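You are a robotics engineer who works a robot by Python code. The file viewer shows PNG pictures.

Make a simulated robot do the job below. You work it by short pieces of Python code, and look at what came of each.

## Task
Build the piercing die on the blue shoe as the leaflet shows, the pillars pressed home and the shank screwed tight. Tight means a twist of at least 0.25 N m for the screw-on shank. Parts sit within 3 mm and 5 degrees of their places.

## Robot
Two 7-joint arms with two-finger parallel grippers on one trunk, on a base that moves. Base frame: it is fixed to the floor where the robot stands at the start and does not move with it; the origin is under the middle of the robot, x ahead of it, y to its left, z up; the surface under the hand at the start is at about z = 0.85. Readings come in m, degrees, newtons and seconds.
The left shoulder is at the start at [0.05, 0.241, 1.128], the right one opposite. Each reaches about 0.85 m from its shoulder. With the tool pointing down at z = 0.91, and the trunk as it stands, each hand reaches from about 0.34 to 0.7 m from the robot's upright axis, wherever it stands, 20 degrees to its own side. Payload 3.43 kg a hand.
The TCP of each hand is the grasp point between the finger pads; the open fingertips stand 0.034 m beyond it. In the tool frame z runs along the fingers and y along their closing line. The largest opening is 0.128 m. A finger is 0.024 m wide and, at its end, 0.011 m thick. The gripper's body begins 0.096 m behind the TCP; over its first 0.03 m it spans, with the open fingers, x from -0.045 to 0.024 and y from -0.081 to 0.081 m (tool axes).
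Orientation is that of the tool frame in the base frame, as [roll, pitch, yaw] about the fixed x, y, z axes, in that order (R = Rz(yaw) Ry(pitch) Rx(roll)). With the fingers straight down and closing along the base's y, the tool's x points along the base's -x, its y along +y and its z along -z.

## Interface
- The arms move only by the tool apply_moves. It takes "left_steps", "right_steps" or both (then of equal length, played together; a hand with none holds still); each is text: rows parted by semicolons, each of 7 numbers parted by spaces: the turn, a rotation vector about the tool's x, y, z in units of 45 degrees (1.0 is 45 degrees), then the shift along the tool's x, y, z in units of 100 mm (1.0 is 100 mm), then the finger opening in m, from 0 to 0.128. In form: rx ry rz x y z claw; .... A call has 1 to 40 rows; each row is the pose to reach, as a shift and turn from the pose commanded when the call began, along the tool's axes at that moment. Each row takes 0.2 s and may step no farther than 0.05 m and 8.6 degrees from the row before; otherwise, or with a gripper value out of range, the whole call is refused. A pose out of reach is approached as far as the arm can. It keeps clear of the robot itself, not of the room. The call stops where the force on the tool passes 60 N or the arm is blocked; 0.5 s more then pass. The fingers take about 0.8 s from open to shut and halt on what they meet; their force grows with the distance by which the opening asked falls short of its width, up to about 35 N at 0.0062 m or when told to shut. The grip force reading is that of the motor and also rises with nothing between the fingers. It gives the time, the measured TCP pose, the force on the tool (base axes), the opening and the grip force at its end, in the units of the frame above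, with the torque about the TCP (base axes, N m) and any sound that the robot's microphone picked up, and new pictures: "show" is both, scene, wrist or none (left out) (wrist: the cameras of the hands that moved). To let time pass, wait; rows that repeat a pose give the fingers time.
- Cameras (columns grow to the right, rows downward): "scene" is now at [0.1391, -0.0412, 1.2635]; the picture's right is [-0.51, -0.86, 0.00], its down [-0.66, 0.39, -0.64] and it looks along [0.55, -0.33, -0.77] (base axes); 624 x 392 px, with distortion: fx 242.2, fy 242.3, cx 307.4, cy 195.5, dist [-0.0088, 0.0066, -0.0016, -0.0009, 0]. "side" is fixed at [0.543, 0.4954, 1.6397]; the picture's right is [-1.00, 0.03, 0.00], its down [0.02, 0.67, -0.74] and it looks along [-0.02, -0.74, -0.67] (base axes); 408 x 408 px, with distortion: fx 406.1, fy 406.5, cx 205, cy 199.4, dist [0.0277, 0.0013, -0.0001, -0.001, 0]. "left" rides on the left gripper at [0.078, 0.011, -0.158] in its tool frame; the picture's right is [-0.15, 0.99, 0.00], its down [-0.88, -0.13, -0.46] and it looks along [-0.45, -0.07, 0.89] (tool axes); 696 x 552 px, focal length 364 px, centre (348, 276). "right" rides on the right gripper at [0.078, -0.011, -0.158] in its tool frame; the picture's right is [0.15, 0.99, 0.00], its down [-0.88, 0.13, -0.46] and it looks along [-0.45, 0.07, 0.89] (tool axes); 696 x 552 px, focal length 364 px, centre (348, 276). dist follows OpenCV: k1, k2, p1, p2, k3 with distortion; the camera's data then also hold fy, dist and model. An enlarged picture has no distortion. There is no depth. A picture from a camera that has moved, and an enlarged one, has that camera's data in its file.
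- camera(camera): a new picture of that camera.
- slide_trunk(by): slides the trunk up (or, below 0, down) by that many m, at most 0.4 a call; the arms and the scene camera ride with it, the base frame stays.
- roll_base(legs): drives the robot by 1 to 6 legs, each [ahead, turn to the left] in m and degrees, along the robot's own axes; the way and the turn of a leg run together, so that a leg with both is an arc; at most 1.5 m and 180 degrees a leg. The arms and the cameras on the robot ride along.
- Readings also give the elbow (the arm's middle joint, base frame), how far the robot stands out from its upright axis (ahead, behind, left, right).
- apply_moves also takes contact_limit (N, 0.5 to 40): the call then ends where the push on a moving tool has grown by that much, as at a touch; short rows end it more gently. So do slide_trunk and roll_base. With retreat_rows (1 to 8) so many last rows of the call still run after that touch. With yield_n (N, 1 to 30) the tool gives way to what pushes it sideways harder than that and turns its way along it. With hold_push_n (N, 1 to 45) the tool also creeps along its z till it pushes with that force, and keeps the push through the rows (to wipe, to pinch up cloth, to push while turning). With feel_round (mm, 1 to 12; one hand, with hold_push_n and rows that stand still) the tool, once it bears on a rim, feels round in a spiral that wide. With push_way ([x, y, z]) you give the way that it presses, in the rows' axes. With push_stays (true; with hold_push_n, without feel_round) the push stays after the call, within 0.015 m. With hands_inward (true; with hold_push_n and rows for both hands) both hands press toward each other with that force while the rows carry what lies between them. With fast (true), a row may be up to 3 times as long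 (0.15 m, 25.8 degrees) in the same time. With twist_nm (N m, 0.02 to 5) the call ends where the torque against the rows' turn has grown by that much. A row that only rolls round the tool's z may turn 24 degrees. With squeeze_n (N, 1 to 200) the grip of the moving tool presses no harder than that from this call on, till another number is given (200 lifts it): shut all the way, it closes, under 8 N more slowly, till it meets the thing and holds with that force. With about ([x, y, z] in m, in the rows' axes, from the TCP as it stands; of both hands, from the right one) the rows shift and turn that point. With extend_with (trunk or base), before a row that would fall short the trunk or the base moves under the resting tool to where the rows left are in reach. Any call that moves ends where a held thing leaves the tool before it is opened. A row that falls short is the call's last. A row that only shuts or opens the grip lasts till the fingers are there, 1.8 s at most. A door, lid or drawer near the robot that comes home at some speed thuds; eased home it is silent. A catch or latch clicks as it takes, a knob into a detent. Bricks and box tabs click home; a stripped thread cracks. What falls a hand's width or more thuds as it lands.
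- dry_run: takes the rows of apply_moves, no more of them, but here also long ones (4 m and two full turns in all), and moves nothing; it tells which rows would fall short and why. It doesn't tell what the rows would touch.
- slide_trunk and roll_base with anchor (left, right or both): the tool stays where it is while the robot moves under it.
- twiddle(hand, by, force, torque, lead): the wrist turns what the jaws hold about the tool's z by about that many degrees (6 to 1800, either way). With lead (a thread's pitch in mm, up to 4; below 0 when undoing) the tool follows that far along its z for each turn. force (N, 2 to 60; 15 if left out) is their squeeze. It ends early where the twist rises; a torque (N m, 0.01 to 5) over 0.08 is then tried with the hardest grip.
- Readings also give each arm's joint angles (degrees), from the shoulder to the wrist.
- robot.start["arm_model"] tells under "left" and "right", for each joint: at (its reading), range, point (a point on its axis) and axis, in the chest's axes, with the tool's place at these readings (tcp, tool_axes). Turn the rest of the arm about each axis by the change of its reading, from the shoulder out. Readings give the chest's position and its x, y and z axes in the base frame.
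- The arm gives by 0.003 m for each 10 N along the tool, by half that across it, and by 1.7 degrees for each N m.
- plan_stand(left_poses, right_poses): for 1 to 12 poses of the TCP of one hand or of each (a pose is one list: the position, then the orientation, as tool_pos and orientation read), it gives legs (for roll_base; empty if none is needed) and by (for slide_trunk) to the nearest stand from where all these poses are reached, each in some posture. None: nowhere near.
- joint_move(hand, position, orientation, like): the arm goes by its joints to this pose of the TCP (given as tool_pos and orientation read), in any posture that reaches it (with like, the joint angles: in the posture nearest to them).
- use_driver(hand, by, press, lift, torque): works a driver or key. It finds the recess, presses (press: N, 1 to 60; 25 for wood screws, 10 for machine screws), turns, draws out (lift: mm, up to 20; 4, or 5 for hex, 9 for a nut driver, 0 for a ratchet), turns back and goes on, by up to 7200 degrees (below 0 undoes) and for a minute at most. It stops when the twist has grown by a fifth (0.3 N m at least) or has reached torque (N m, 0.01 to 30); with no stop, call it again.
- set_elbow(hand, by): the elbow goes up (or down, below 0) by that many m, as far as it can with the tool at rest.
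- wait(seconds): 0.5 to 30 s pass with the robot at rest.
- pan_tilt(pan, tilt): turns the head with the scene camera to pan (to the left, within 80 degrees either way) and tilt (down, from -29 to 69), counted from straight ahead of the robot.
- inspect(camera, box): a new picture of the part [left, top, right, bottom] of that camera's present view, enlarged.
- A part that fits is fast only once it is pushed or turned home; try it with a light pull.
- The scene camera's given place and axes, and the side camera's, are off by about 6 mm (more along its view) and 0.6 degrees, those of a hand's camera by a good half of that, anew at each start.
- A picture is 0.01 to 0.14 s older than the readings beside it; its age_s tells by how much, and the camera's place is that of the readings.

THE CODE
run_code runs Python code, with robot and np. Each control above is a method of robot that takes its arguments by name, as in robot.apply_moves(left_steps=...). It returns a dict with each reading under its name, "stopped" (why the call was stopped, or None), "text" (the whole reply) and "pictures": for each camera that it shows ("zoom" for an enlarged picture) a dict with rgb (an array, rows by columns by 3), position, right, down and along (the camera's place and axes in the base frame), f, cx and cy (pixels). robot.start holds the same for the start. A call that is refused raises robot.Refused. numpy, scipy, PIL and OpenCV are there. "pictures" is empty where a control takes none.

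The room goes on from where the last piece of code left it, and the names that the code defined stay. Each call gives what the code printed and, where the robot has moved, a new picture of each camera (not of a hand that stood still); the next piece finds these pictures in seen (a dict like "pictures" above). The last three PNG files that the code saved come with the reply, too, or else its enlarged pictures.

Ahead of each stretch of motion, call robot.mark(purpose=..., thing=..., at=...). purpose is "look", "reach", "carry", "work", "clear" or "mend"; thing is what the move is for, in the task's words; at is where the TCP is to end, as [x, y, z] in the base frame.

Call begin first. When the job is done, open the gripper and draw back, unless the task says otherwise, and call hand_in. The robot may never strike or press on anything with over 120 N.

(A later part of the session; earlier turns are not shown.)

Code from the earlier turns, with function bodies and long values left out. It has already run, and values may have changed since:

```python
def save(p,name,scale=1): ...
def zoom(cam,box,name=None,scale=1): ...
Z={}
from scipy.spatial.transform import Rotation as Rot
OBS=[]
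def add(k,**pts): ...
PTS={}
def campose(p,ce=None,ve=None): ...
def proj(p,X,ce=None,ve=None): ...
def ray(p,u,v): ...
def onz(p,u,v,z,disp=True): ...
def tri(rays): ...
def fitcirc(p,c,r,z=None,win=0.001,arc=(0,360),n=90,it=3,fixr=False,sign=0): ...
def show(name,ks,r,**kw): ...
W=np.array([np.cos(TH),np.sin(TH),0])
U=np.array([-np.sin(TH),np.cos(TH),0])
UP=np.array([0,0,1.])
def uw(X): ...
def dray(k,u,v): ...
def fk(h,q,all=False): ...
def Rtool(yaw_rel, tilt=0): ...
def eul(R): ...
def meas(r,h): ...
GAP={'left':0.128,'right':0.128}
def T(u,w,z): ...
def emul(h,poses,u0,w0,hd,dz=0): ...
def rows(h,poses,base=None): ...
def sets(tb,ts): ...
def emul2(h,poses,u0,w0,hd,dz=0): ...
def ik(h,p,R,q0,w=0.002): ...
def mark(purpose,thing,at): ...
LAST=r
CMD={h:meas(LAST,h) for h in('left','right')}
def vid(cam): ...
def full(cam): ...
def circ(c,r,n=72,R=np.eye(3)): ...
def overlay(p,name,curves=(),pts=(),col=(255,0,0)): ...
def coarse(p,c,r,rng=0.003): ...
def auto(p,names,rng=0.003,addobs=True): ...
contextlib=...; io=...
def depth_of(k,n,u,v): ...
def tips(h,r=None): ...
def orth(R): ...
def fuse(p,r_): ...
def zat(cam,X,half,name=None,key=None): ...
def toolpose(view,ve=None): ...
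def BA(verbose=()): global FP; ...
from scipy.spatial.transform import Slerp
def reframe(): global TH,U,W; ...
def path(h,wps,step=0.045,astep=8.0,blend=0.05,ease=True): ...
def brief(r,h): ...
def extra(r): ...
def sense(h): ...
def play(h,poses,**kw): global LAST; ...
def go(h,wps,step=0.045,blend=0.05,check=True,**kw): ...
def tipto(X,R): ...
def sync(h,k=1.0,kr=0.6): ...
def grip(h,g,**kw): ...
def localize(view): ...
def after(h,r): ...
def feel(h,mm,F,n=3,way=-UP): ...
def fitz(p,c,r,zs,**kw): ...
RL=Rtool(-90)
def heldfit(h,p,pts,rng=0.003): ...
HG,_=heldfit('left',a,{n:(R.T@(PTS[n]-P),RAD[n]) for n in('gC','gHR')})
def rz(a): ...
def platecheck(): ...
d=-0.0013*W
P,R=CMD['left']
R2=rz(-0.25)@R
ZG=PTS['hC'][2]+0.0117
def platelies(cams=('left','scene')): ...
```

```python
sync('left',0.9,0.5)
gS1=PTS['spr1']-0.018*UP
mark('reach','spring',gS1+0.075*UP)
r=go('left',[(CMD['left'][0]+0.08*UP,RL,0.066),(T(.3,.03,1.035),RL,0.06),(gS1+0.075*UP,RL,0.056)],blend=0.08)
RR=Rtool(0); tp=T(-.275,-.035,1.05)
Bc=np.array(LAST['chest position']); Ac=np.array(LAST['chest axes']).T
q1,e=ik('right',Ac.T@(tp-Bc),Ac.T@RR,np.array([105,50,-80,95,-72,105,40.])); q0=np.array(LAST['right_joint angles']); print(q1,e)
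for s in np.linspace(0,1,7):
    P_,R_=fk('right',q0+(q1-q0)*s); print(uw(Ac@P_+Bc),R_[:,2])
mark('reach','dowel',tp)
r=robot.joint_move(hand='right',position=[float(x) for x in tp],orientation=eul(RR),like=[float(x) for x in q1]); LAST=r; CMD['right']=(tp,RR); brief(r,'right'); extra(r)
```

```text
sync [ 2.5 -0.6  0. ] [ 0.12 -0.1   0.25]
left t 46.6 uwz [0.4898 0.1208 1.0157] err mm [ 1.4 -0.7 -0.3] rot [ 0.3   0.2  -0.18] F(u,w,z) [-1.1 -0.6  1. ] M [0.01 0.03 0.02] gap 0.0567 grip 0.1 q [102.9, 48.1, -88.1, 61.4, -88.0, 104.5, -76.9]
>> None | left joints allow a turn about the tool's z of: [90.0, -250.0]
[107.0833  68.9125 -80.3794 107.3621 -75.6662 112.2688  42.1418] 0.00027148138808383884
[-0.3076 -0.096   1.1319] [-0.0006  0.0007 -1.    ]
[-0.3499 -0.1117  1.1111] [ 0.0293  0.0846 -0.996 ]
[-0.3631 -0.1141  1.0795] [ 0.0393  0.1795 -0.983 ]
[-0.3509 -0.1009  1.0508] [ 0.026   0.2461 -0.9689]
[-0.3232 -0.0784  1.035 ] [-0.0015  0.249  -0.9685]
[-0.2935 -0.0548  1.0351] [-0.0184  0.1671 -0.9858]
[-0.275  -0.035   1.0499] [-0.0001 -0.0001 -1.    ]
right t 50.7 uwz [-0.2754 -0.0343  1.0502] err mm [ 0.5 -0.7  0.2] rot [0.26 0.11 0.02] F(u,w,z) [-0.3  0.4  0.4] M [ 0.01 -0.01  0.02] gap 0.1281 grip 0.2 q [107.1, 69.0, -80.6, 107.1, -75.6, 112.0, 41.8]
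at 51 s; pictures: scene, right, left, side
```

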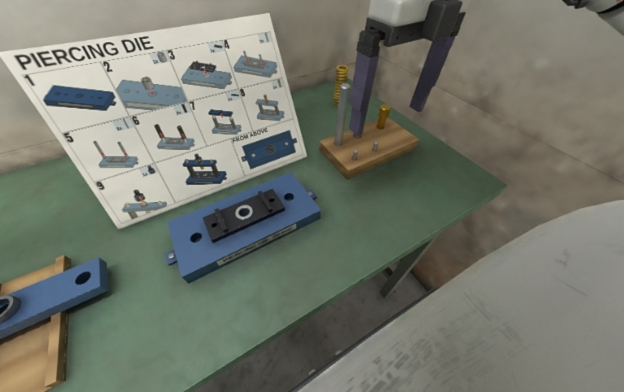

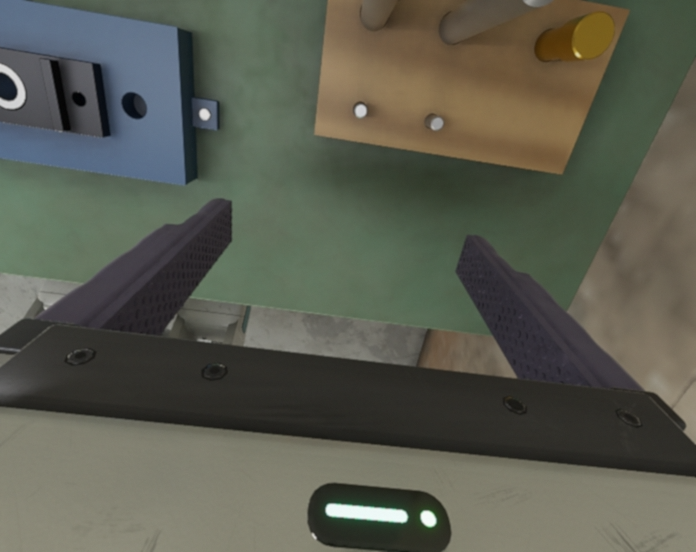

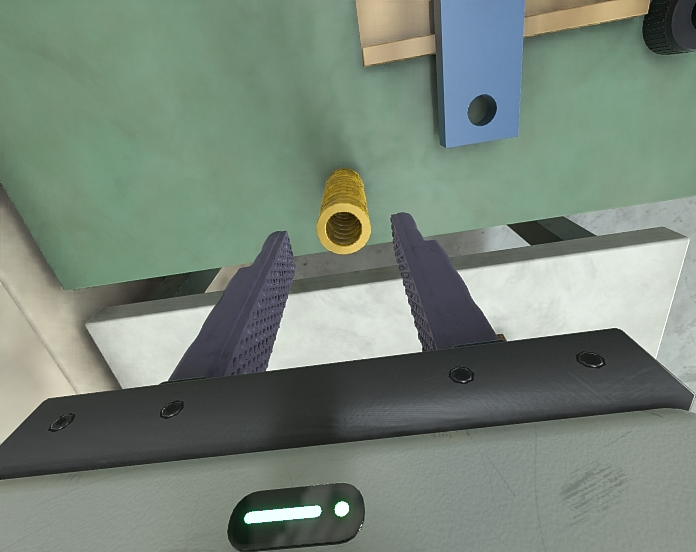

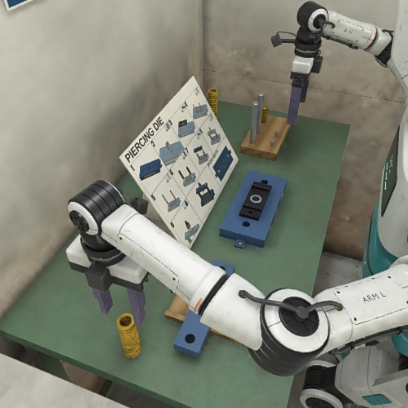

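```python
a=zat('right',PTS['hPR'],.07); auto(a,['hPR'])
a=zat('right',(PTS['d1']+PTS['d2'])/2,.06,key='r2_d'); overlay(a,'a.png',[circ(PTS['d1'],.004,24),circ(PTS['d2'],.004,24)],[PTS['kNL']])
for n in('d1','d2'):
    for k in('r2_d','r1_rack','r_rack','sc1_rack','si_rack'):
        f=fitcirc(Z[k],coarse(Z[k],PTS[n]-.0008*UP,.0048,.0015),.0048,win=.0005); print(n,k,((uw(f[0])-uw(PTS[n]))*1e3).round(2),round(f[1]*2e3,2),round(f[2],2))
b=zat('scene',PTS['hC'],.11); auto(b,['hPL','hPR']); localize(b['view']); overlay(b,'b.png',[],[T(u,w,ZG+.0078) for u in(-.0465,-.0405,.0405,.0465) for w in(-.024,.024)])
c=zat('side',CMD['right'][0]+0.06*UP+.03*W,.16,'c.png')
a=zat('left',PTS['spr1'],.04); auto(a,['spr1']); a=zat('left',PTS['tHL'],.05); auto(a,['tHL']);
```

```text
right50.7 hPR d(u,w) mm [-0.63  0.07] D 20.50 e 0.04 
d1 r2_d [ 0.23  0.03 -0.8 ] 9.19 0.11
d1 r1_rack [ 0.02 -0.24 -0.8 ] 9.57 0.05
d1 r_rack [ 0.08 -0.01 -0.8 ] 9.55 0.09
d1 sc1_rack [-0.45  0.33 -0.8 ] 10.14 0.09
d1 si_rack [-0.63 -0.01 -0.8 ] 9.81 0.14
d2 r2_d [ 0.02 -0.39 -0.8 ] 9.29 0.1
d2 r1_rack [ 0.05 -0.48 -0.8 ] 9.51 0.09
d2 r_rack [ 0.01 -0.12 -0.8 ] 9.67 0.07
d2 sc1_rack [-0.6 -0.  -0.8] 9.94 0.18
d2 si_rack [-0.73  0.14 -0.8 ] 9.9 0.17
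scene50.7 hPL d(u,w) mm [-0.03  0.17] D 20.40 e 0.05 
scene50.7 hPR d(u,w) mm [-0.04  0.14] D 20.37 e 0.05 
left50.7 spr1 d(u,w) mm [ 0.95 -0.01] D 22.38 e 0.02 
left50.7 tHL d(u,w) mm [ 1.08 -0.07] D 21.04 e 0.03
at 51 s; pictures: a.png, b.png, c.png
```

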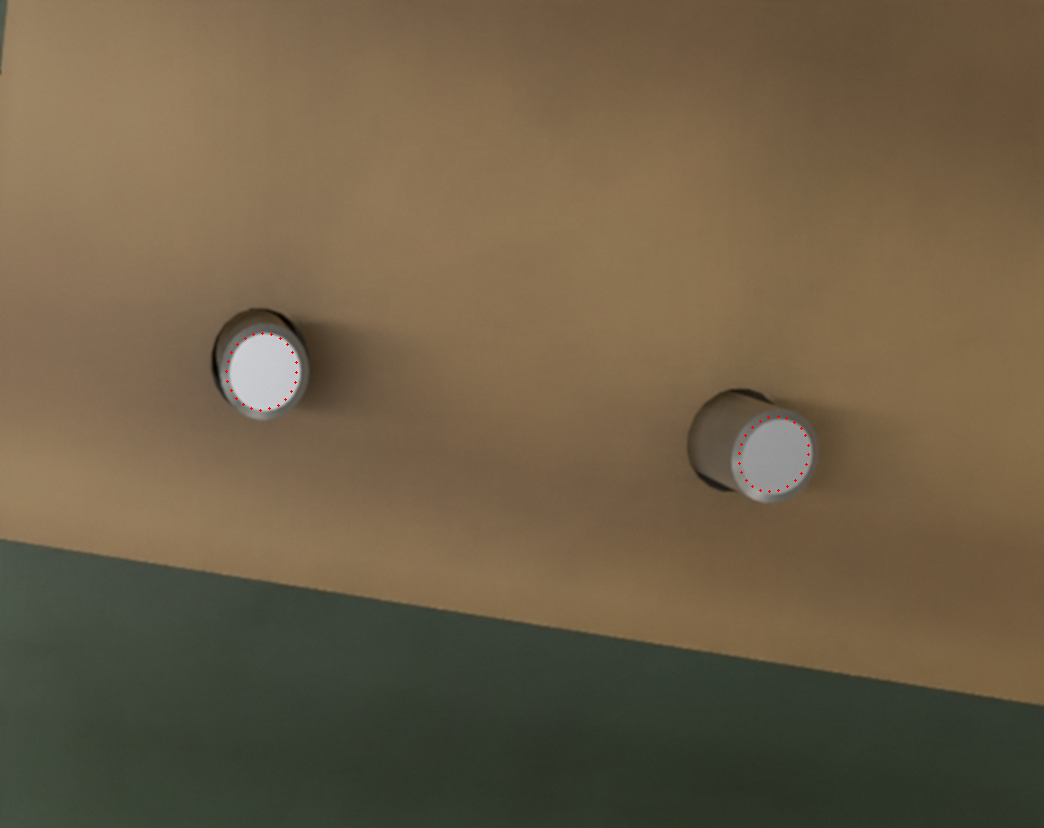

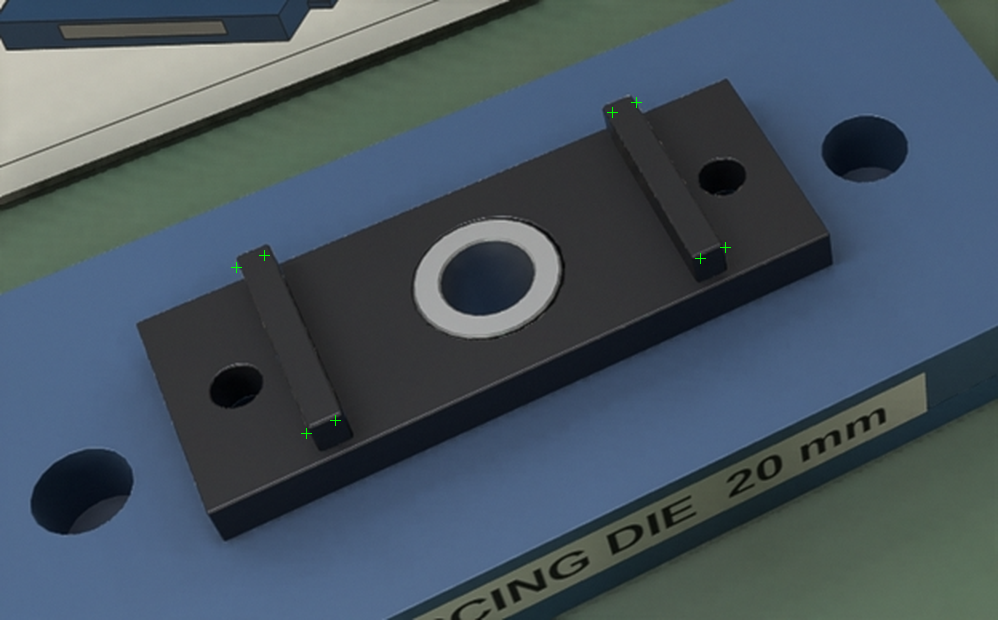

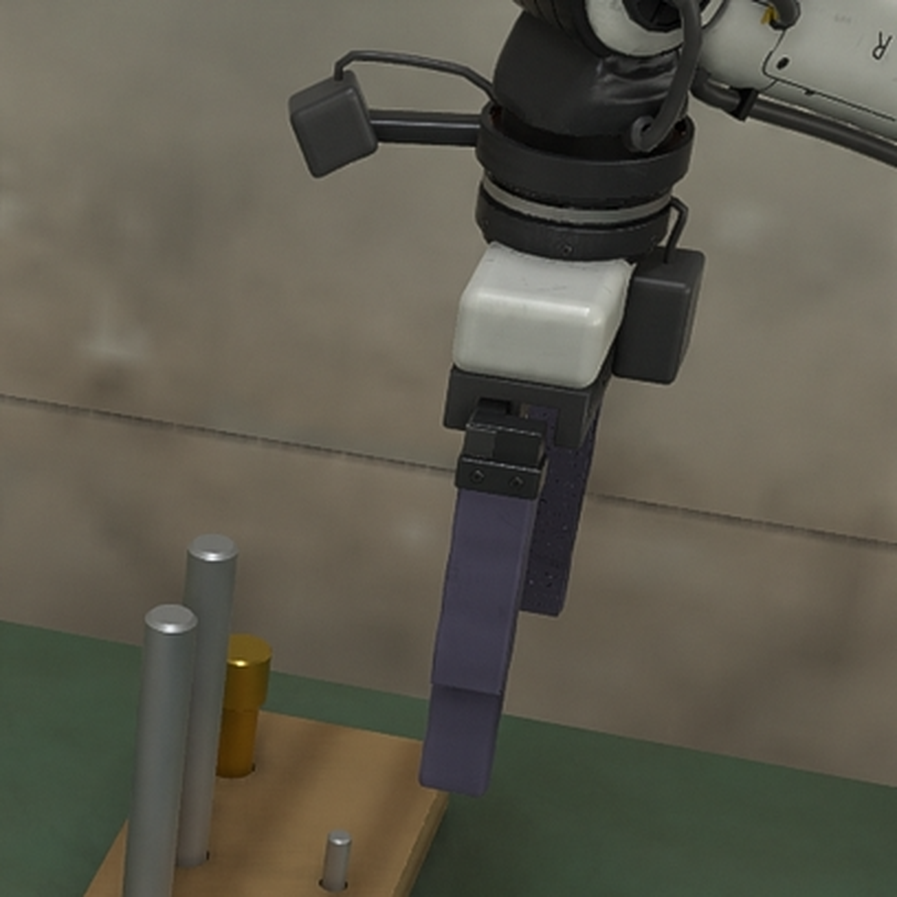

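```python
add('r2_d',d1=(265,372),d2=(776,455),kNL=(-99,-99)); OBS[:]=[o for o in OBS if not(o[0]=='r2_d' and o[1]=='kNL')]
BA(['hC','d1','d2','p1','p2','spr1']); reframe(); RR=Rtool(0); RL=Rtool(-90); ZG=PTS['hC'][2]+0.0117
def soft(ps,n=(0.45,0.8)):
    # a gentler end: split the last step
    if len(ps)<2: return ps
    a,b=ps[-2],ps[-1]; sl=Slerp([0,1],Rot.from_matrix([a[1],b[1]]))
    return ps[:-1]+[(a[0]+(b[0]-a[0])*t,sl(t).as_matrix(),b[2]) for t in n]+[b]
def softstart(h,ps,n=(0.15,0.5)):
    a=CMD[h];b=ps[0]; sl=Slerp([0,1],Rot.from_matrix([a[1],b[1]]))
    return [(a[0]+(b[0]-a[0])*t,sl(t).as_matrix(),b[2]) for t in n]+ps
def chk(h,ps):
    t=robot.dry_run(**{h+'_steps':rows(h,ps)})['text']
    if 'every row' not in t: raise RuntimeError(t)
    return ps
sync('right',0.3,0.3)
gD=tipto(PTS['d1']-0.017*UP,RR)
mark('reach','dowel',gD)
GAP['right']=0.028
ps=soft(path('right',[(gD+0.05*UP,RR,0.028),(gD,RR,0.028)],step=0.03,blend=0.025),(0.55,0.85))
r=play('right',chk('right',ps+[(gD,RR,0)]))
P,R=sense('right'); print((uw(P)-uw(gD))*1e3)
a=zat('right',PTS['d1'],.03); overlay(a,'a.png',[circ(PTS['d1'],.004,24)],tips('right'))
b=zat('scene',PTS['d1'],.05); overlay(b,'b.png',[circ(PTS['d1'],.004,24)],tips('right'))
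b=zat('side',PTS['d1'],.05); overlay(b,'c.png',[circ(PTS['d1'],.004,24)],tips('right'))
```

```text
scene [-0.53  0.47 10.7 ] [-0.03  0.18 -0.21]
side [ 0.31  0.93 -5.44] [-0.08 -0.2  -0.02]
left [ 4.29  2.28 -0.24] [ 0.22 -0.16  0.42]
right [-1.31  3.44  2.42] [-0.09  0.1  -0.09]
finger [ 0.2671 11.7338  0.6889 33.9607] 2.3 cost 74.5 maxVERR 0.51 0.08
p1 [ 0.356  -0.608   1.0216] [0.4 0.5 0.7]
p2 [ 0.3329 -0.6634  1.022 ] [0.4 1.  0.8]
d1 [ 0.2959 -0.5823  0.9028] [0.3 0.3 0.6]
d2 [ 0.2727 -0.6376  0.9029] [0.3 0.3 0.7]
spr1 [0.6807 0.0861 0.959 ] [0.4 0.3 0.7]
hC [ 0.3798 -0.3192  0.8793] [0.2 0.2 0.6]
sync [ 0.2 -0.4  0.5] [0.3  0.07 0.  ]
right t 53.2 uwz [-0.2742  0.0259  0.92  ] err mm [1.1 0.4 0.2] rot [-0.28  0.12 -0.01] F(u,w,z) [-0.1  0.6  0.9] M [-0.01 -0.04  0.03] gap 0.0086 grip 35.0 q [94.3, 65.0, -90.2, 101.3, -87.7, 93.5, 36.7]
>> None | right joints allow a turn about the tool's z of: [130.0, -200.0]
[0.5712 0.503  0.4156]
at 53 s; pictures: scene, right, side, a.png, b.png, c.png
```

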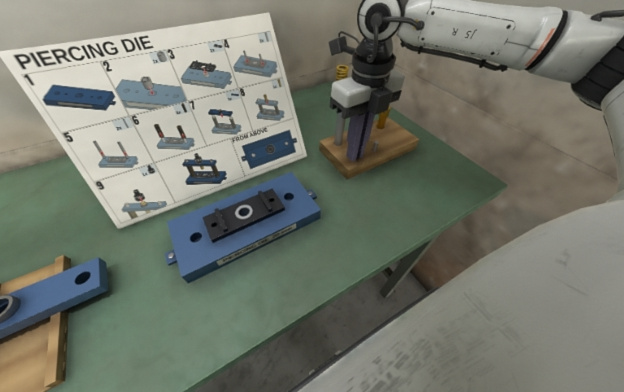

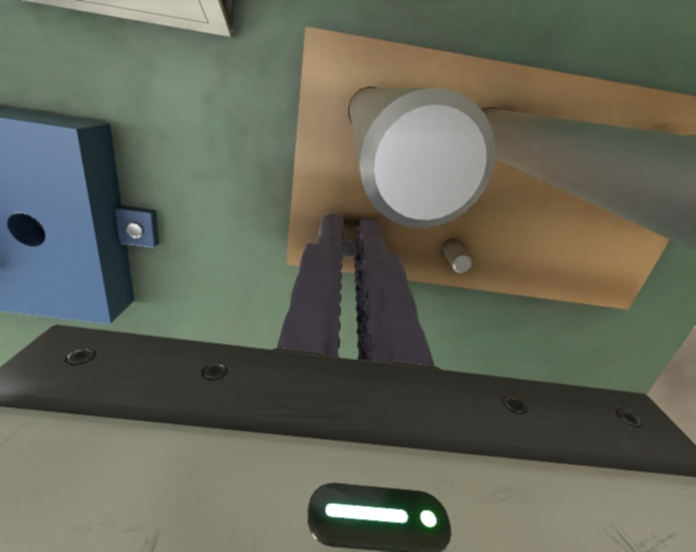

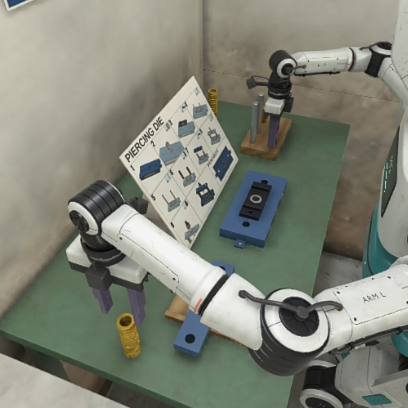

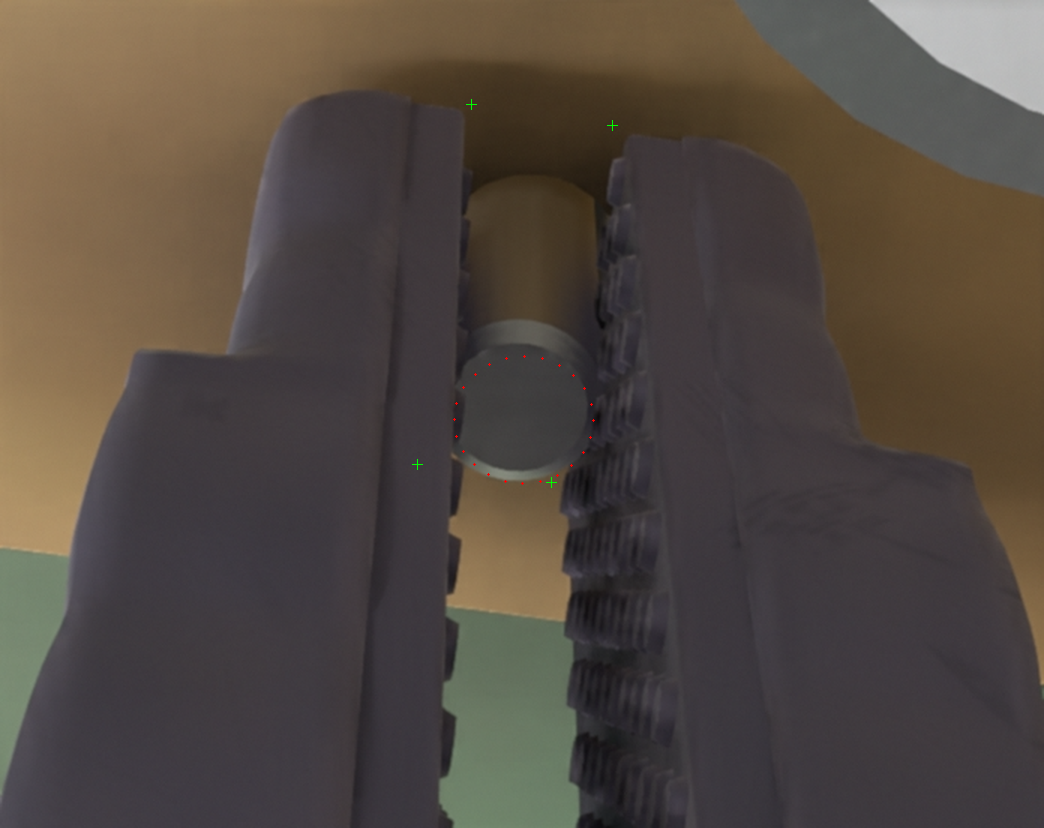

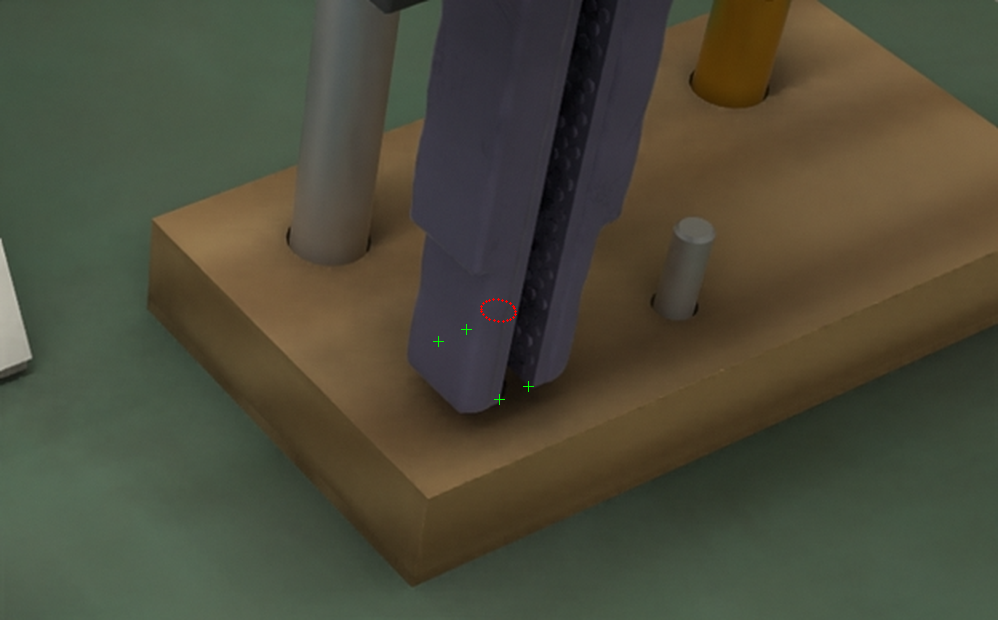

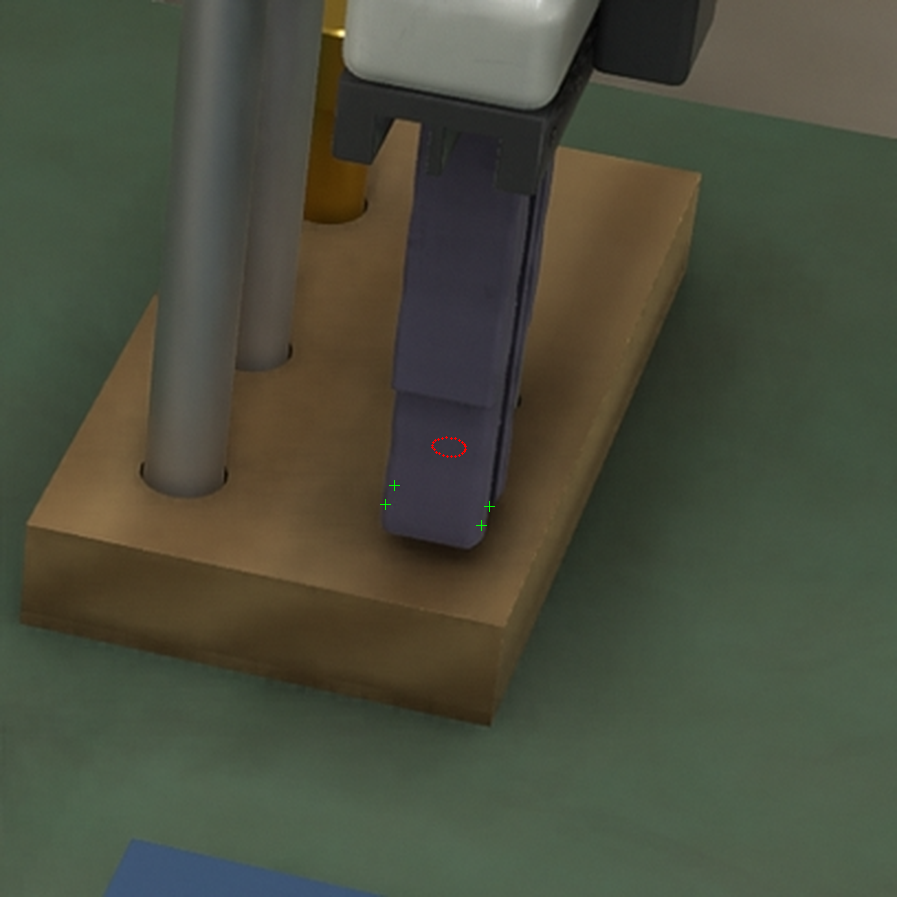

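```python
tgt=np.array([*PTS['hDL'][:2],0.966])
mark('carry','dowel',tgt)
ps=path('right',[(gD+0.075*UP,RR,0),(tgt+0.028*UP,RR,0),(tgt,RR,0)],step=0.035,blend=0.035)
r=play('right',chk('right',softstart('right',soft(ps,(0.55,0.85)),(0.3,)))); after('right',r)
def cyl(top,ax,L,r,n=24): 
    ax=np.asarray(ax)/np.linalg.norm(ax); Rr=Rot.align_vectors([ax],[UP])[0].as_matrix(); return [circ(top,r,n,Rr),circ(top-L*ax,r,n,Rr)]
a=zat('right',PTS['hDL']-0.02*U,.13); cs=auto(a,['hPL','hPR']); localize(a['view']); P,R=sense('right'); print((uw(P)-uw(tgt))*1e3)
HD=np.array([0.0002,0,0.0172])
for cam,n in(('right','a.png'),('scene','b.png'),('side','c.png')):
    if cam=='scene': b=zat('scene',PTS['hC'],.11); auto(b,['hPL','hPR']); localize(b['view'])
    zz=zat(cam,np.array([*PTS['hDL'][:2],0.91]),.03); overlay(zz,n,cyl(P+R@HD,-R[:,2],.05,.0049)+[circ([*PTS['hDL'][:2],ZG],.0054,24)]); globals()['z_'+cam]=zz
```

```text
right t 57.1 uwz [ 0.0572 -0.0002  0.9656] err mm [ 0.3  1.2 -0.4] rot [-0.28  0.12 -0.01] F(u,w,z) [-0.4 -0.2 -0.6] M [-0.02  0.02  0.02] gap 0.0086 grip 35.3 q [99.7, 16.7, -88.3, 94.4, -80.4, 94.0, 78.5]
>> None | right joints allow a turn about the tool's z of: [130.0, -250.0]
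right57.1 hPL d(u,w) mm [0.69 0.26] D 20.25 e 0.03 
right57.1 hPR d(u,w) mm [0.96 0.08] D 20.10 e 0.05 
[ 0.4175 -0.037  -0.2662]
scene57.1 hPL d(u,w) mm [0.02 0.07] D 20.37 e 0.05 
scene57.1 hPR d(u,w) mm [0.01 0.07] D 20.38 e 0.04
at 57 s; pictures: scene, right, side, a.png, b.png, c.png
```

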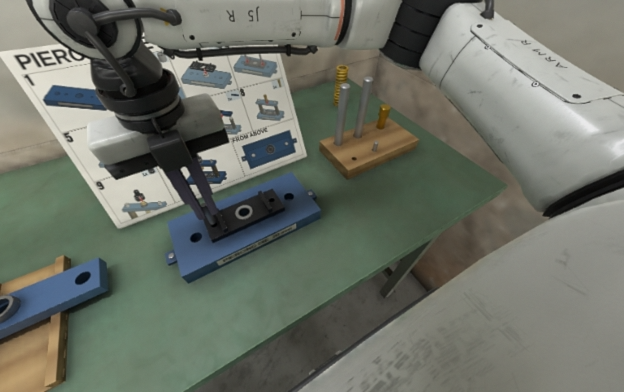

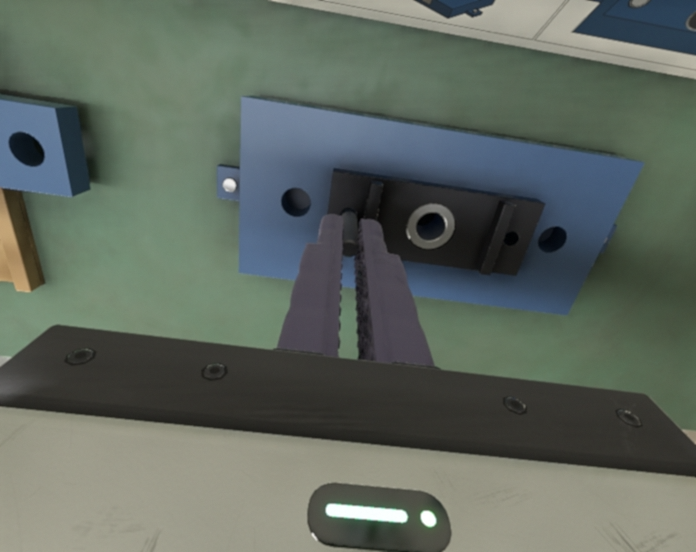

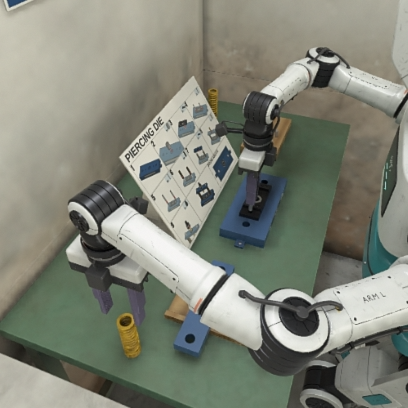

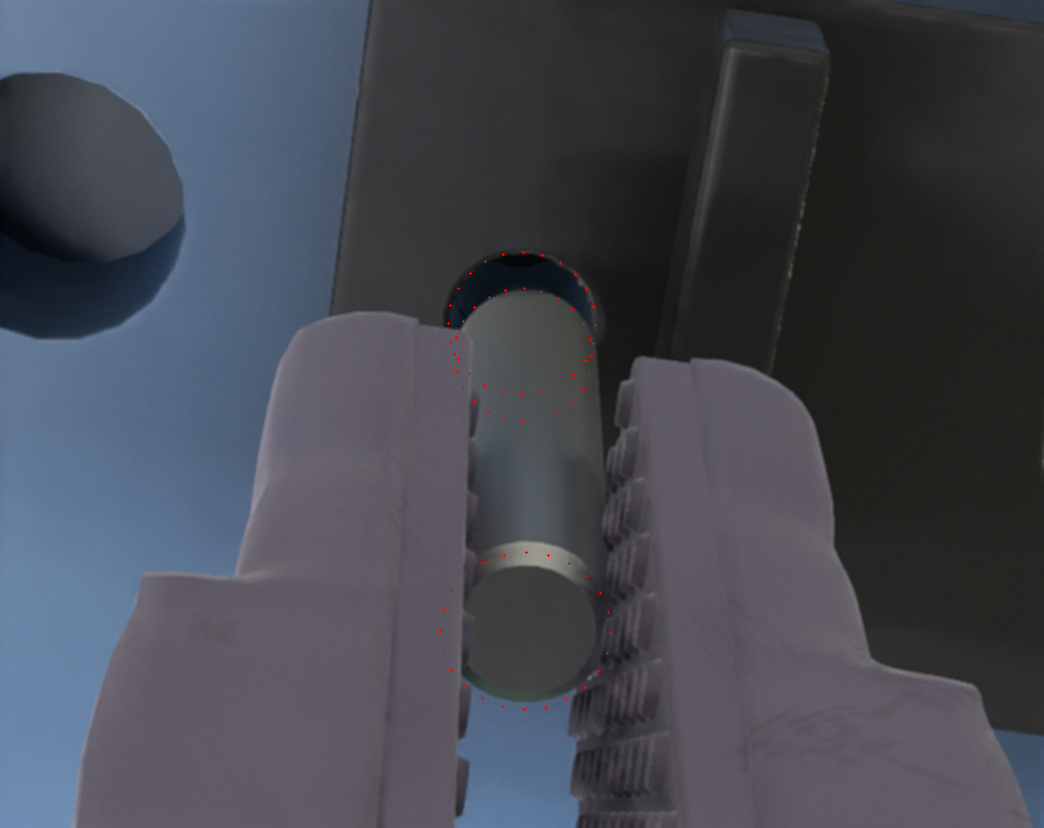

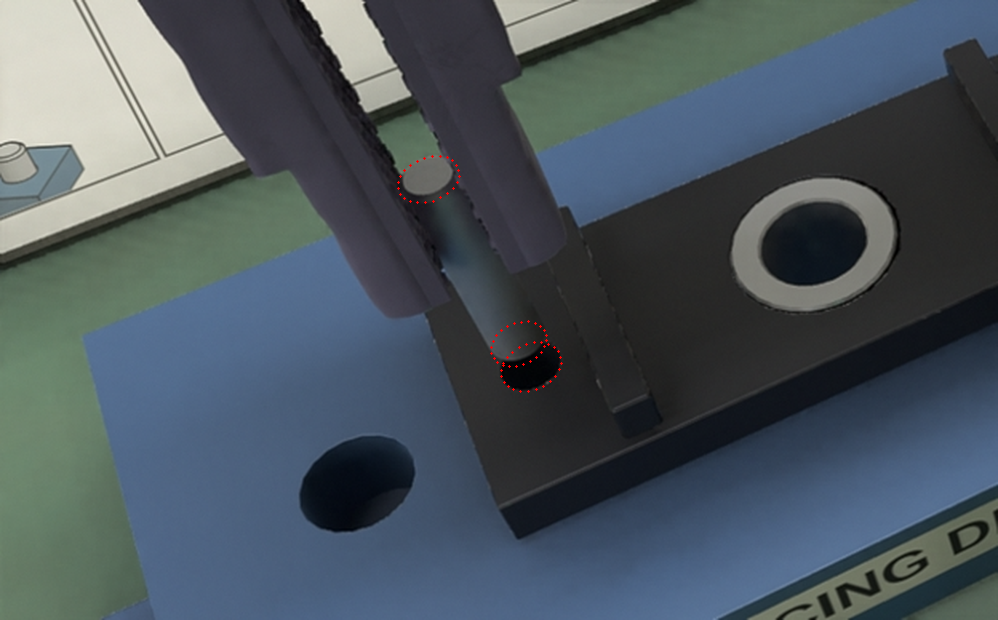

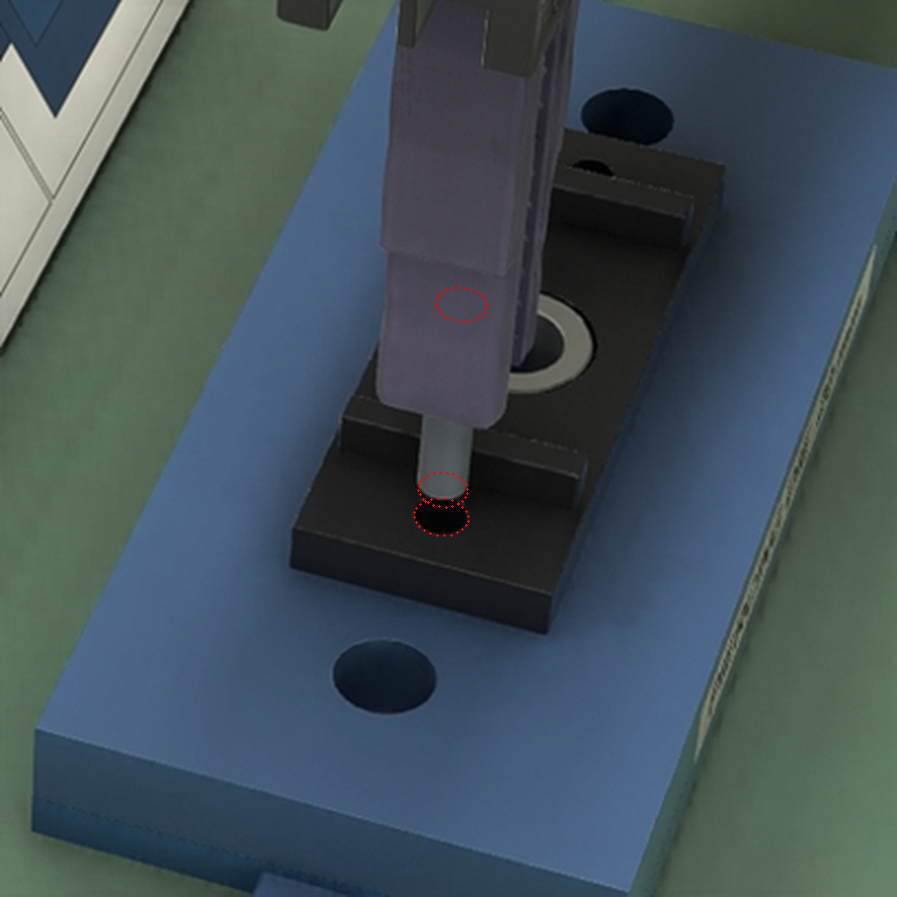

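```python
bot=P+R@HD+0.049*R[:,2]; e=(PTS['hDL']-bot)*[1,1,0]; print(e@U,e@W,bot[2])
P0,R0=CMD['right']; d=0.5*e
mark('carry','dowel',[*(P0+d)[:2],0.9355])
r=play('right',[(P0+d-z*UP,R0,0) for z in(0.003,0.006,0.009,0.012,0.017,0.022,0.027,0.0305)],contact_limit=7); after('right',r)
zat('scene',np.array([*PTS['hDL'][:2],0.91]),.03,'a.png');zat('side',np.array([*PTS['hDL'][:2],0.91]),.03,'b.png')
```

```text
-2.209365767631372e-05 -0.00012758784748732765 0.8995349245605632
right t 59.0 uwz [ 0.056  -0.0006  0.9356] err mm [-0.5  0.3  0.1] rot [-0.28  0.12 -0.01] F(u,w,z) [0.2 0.9 1.8] M [-0.02 -0.03 -0.02] gap 0.0086 grip 35.1 q [97.0, 16.8, -90.3, 95.5, -83.3, 91.4, 79.0]
>> None | right joints allow a turn about the tool's z of: [90.0, -250.0]
at 59 s; pictures: scene, right, side, a.png, b.png
```

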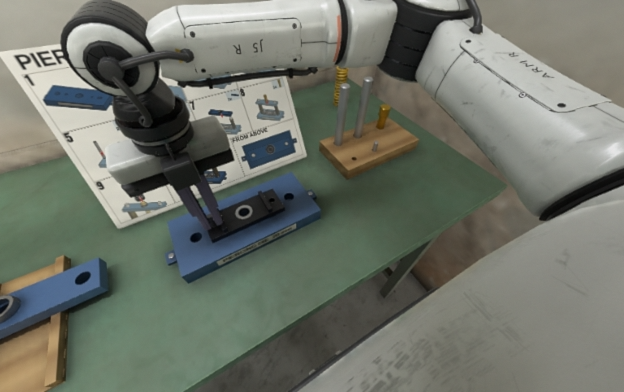

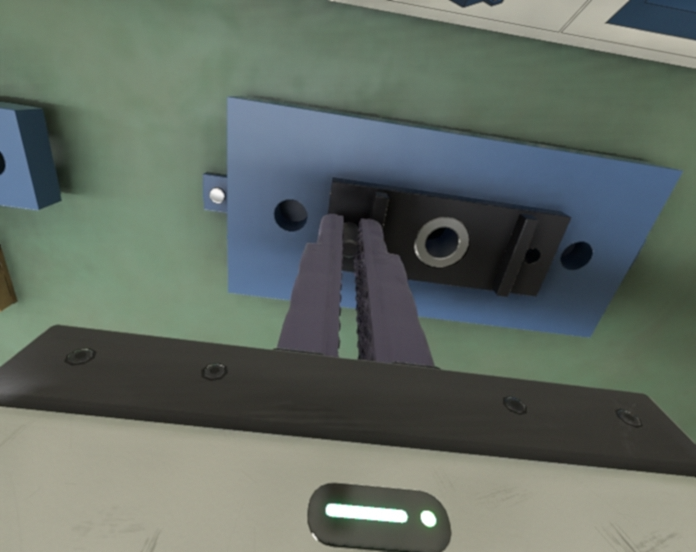

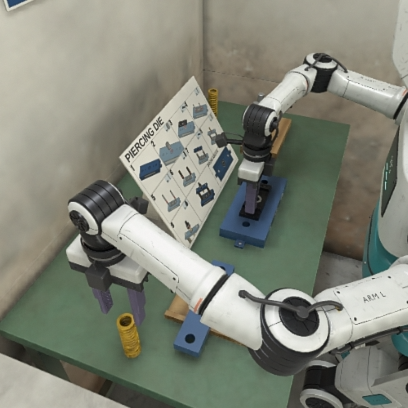

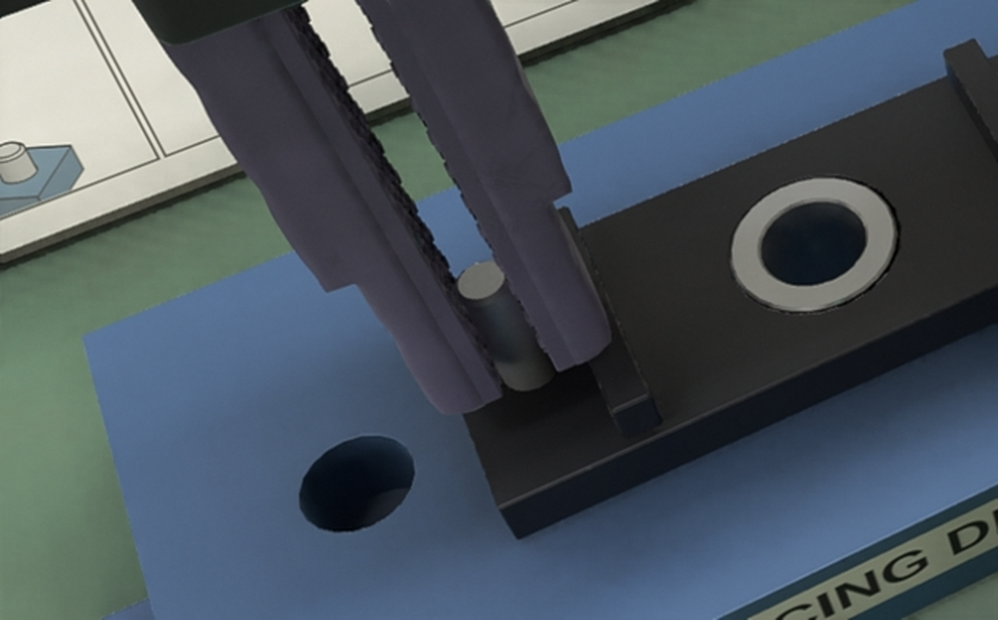

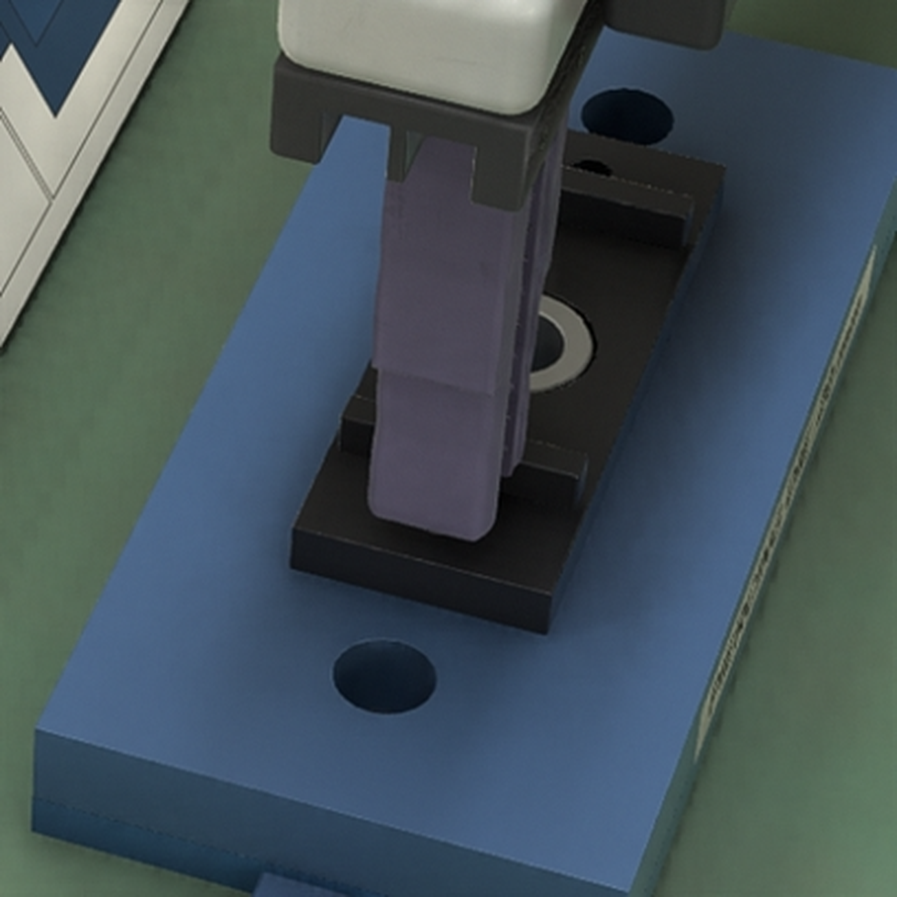

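```python
mark('clear','dowel',CMD['right'][0])
r=grip('right',0.028)
def topz(n,rad,zs,cams=('right','scene'),names=('a.png','b.png')):
    for cam,f in zip(cams,names):
        if cam!='side':
            b=zat(cam,PTS['hC']+.02*U,.13)
            with contextlib.redirect_stdout(io.StringIO()): auto(b,REF)
            localize(b['view'])
        a=zat(cam,np.array([*PTS[n][:2],np.mean(zs)]),.03); z=fitz(a,PTS[n],rad,zs); print(cam,'top z',round(z,4),'over shoe',round((z-PTS['hC'][2])*1e3,1)); overlay(a,f,[circ([*PTS[n][:2],z],rad,24)])
REF=['hPL','hPR']
topz('hDL',.0039,np.arange(.895,.922,.0002))
# depth of the dowel hole from the earlier close view
k=[k for k in Z if k.startswith('left43.1')][-2]; print(k,Z[k]['f']); print(depth_of(k,'hDR',545,471))
```

```text
right t 59.7 uwz [0.0572 0.0001 0.9367] err mm [0.6 1.1 1.2] rot [-0.28  0.12 -0.01] F(u,w,z) [1.1 0.2 3. ] M [ 0.06 -0.01 -0.01] gap 0.0286 grip 0.0 q [97.0, 16.8, -90.3, 95.4, -83.3, 91.3, 79.1]
>> None | left_mean force: [-0.2, 0.04, 0.17] | right_mean force: [0.34, 0.49, 2.37] | right joints allow a turn about the tool's z of: [90.0, -250.0]
right top z 0.9094 over shoe 30.1
scene top z 0.9098 over shoe 30.5
left43.1_70 2185.9
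0.01970000000000227
at 60 s; pictures: scene, right, side, a.png, b.png
```

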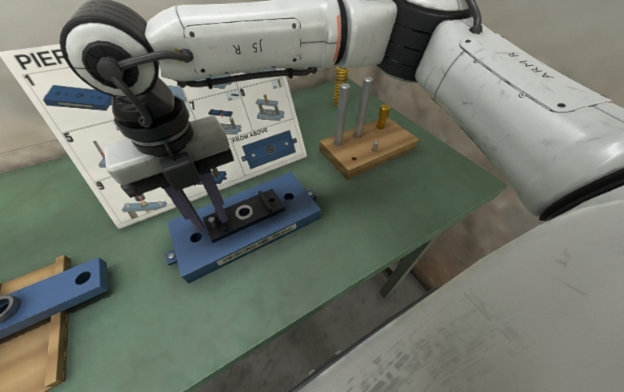

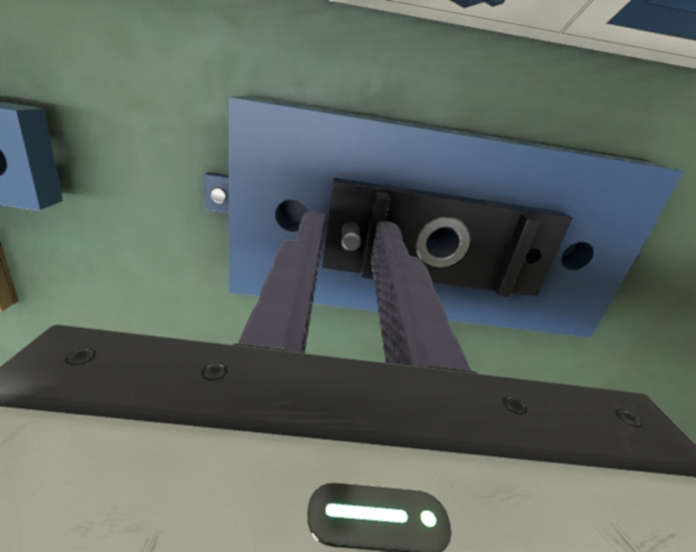

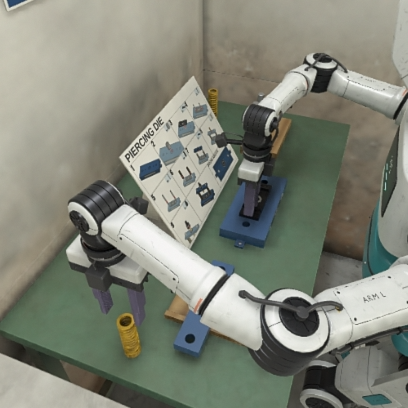

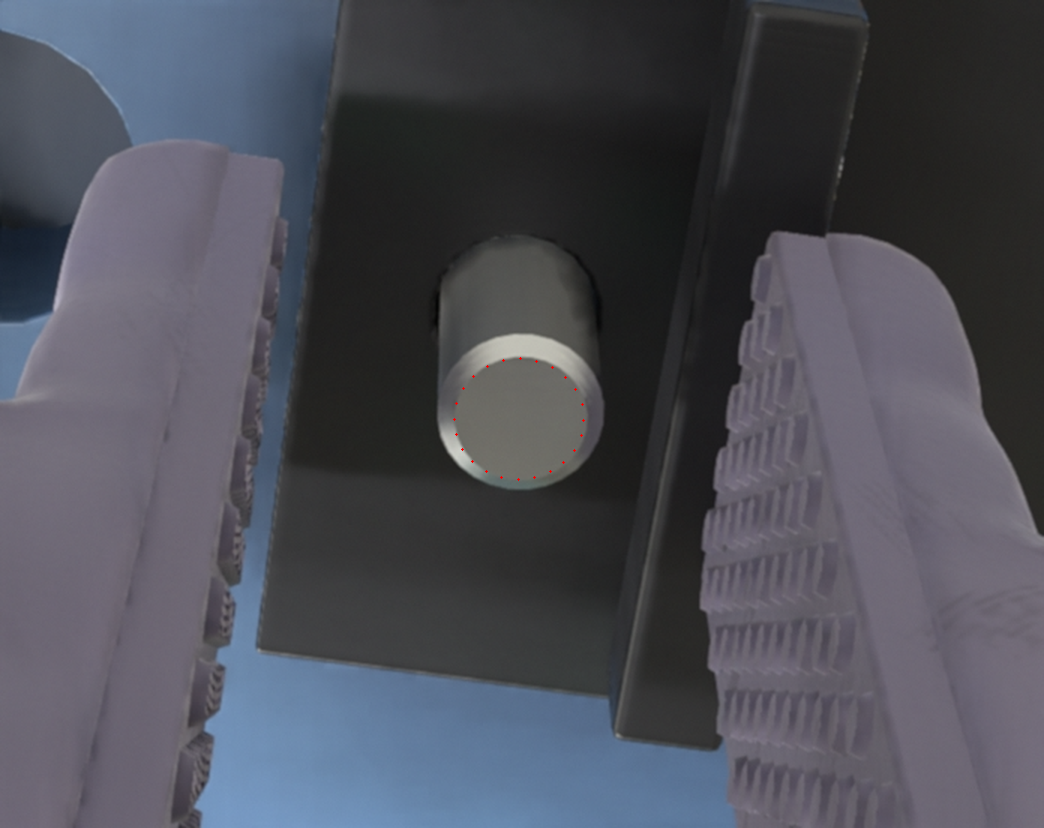

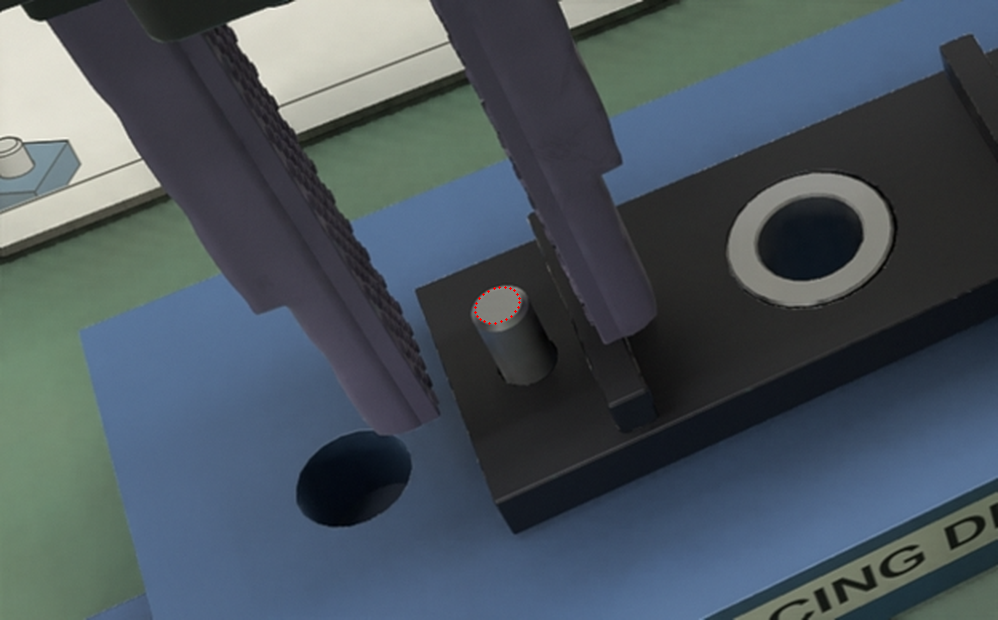

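```python
gD=tipto(PTS['d2']-0.0165*UP,RR)
mark('reach','dowel',gD)
ps=soft(path('right',[(CMD['right'][0]+0.05*UP,RR,0.028),(gD+0.06*UP,RR,0.028),(gD,RR,0.028)],step=0.04,blend=0.03),(0.55,0.85))
r=play('right',chk('right',ps+[(gD,RR,0)]))
P,R=sense('right'); print((uw(P)-uw(gD))*1e3)
assert 0.007<r['right_finger_gap']<0.011 and not r['stopped']
tgt=np.array([*PTS['hDR'][:2],0.964])
mark('carry','dowel',tgt)
ps=path('right',[(gD+0.075*UP,RR,0),(tgt+0.028*UP,RR,0),(tgt,RR,0)],step=0.035,blend=0.035)
r=play('right',chk('right',softstart('right',soft(ps,(0.55,0.85)),(0.3,)))); after('right',r)
a=zat('right',PTS['hC'],.15); cs=auto(a,['hPL','hPR']); localize(a['view']); P,R=sense('right'); print((uw(P)-uw(tgt))*1e3)
HD=np.array([0.0,0,0.0175])
for cam,n in(('right','a.png'),('scene','b.png'),('side','c.png')):
    if cam=='scene': b=zat('scene',PTS['hC'],.11); auto(b,['hPL','hPR']); localize(b['view'])
    zz=zat(cam,np.array([*PTS['hDR'][:2],0.91]),.03); overlay(zz,n,cyl(P+R@HD,-R[:,2],.049,.0049)+[circ([*PTS['hDR'][:2],ZG],.0054,24)]); globals()['z_'+cam]=zz
bot=P+R@HD+0.049*R[:,2]; e=(PTS['hDR']-bot)*[1,1,0]; print(e@U,e@W,bot[2])
```

```text
right t 63.9 uwz [-0.335   0.0262  0.9203] err mm [ 0.9 -0.4 -0.1] rot [-0.13 -0.05 -0.01] F(u,w,z) [-0.4  0.6  0.2] M [ 0.04  0.01 -0.03] gap 0.0085 grip 34.5 q [94.4, 70.2, -90.4, 95.9, -88.2, 93.6, 26.1]
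>> None | right joints allow a turn about the tool's z of: [140.0, -190.0]
[ 0.2564  0.8768 -0.1649]
right t 67.4 uwz [-0.0558 -0.0002  0.9631] err mm [-0.2  0.3 -0.9] rot [-0.13 -0.05 -0.01] F(u,w,z) [-0.2  0.7 -1.3] M [ 0.01 -0.03 -0.02] gap 0.0085 grip 35.5 q [99.4, 36.6, -88.2, 106.1, -80.8, 95.0, 70.4]
>> None | right joints allow a turn about the tool's z of: [100.0, -240.0]
right67.4 hPL d(u,w) mm [ 0.01 -0.21] D 20.16 e 0.03 
right67.4 hPR d(u,w) mm [ 0.24 -0.41] D 20.16 e 0.06 
[-0.1892 -0.6045 -0.146 ]
scene67.4 hPL d(u,w) mm [ 0.01 -0.02] D 20.42 e 0.03 
scene67.4 hPR d(u,w) mm [-0.01  0.04] D 20.32 e 0.04 
0.00024054098713450337 0.0005598089424533034 0.8973540472183189
at 67 s; pictures: scene, right, side, a.png, b.png, c.png
```

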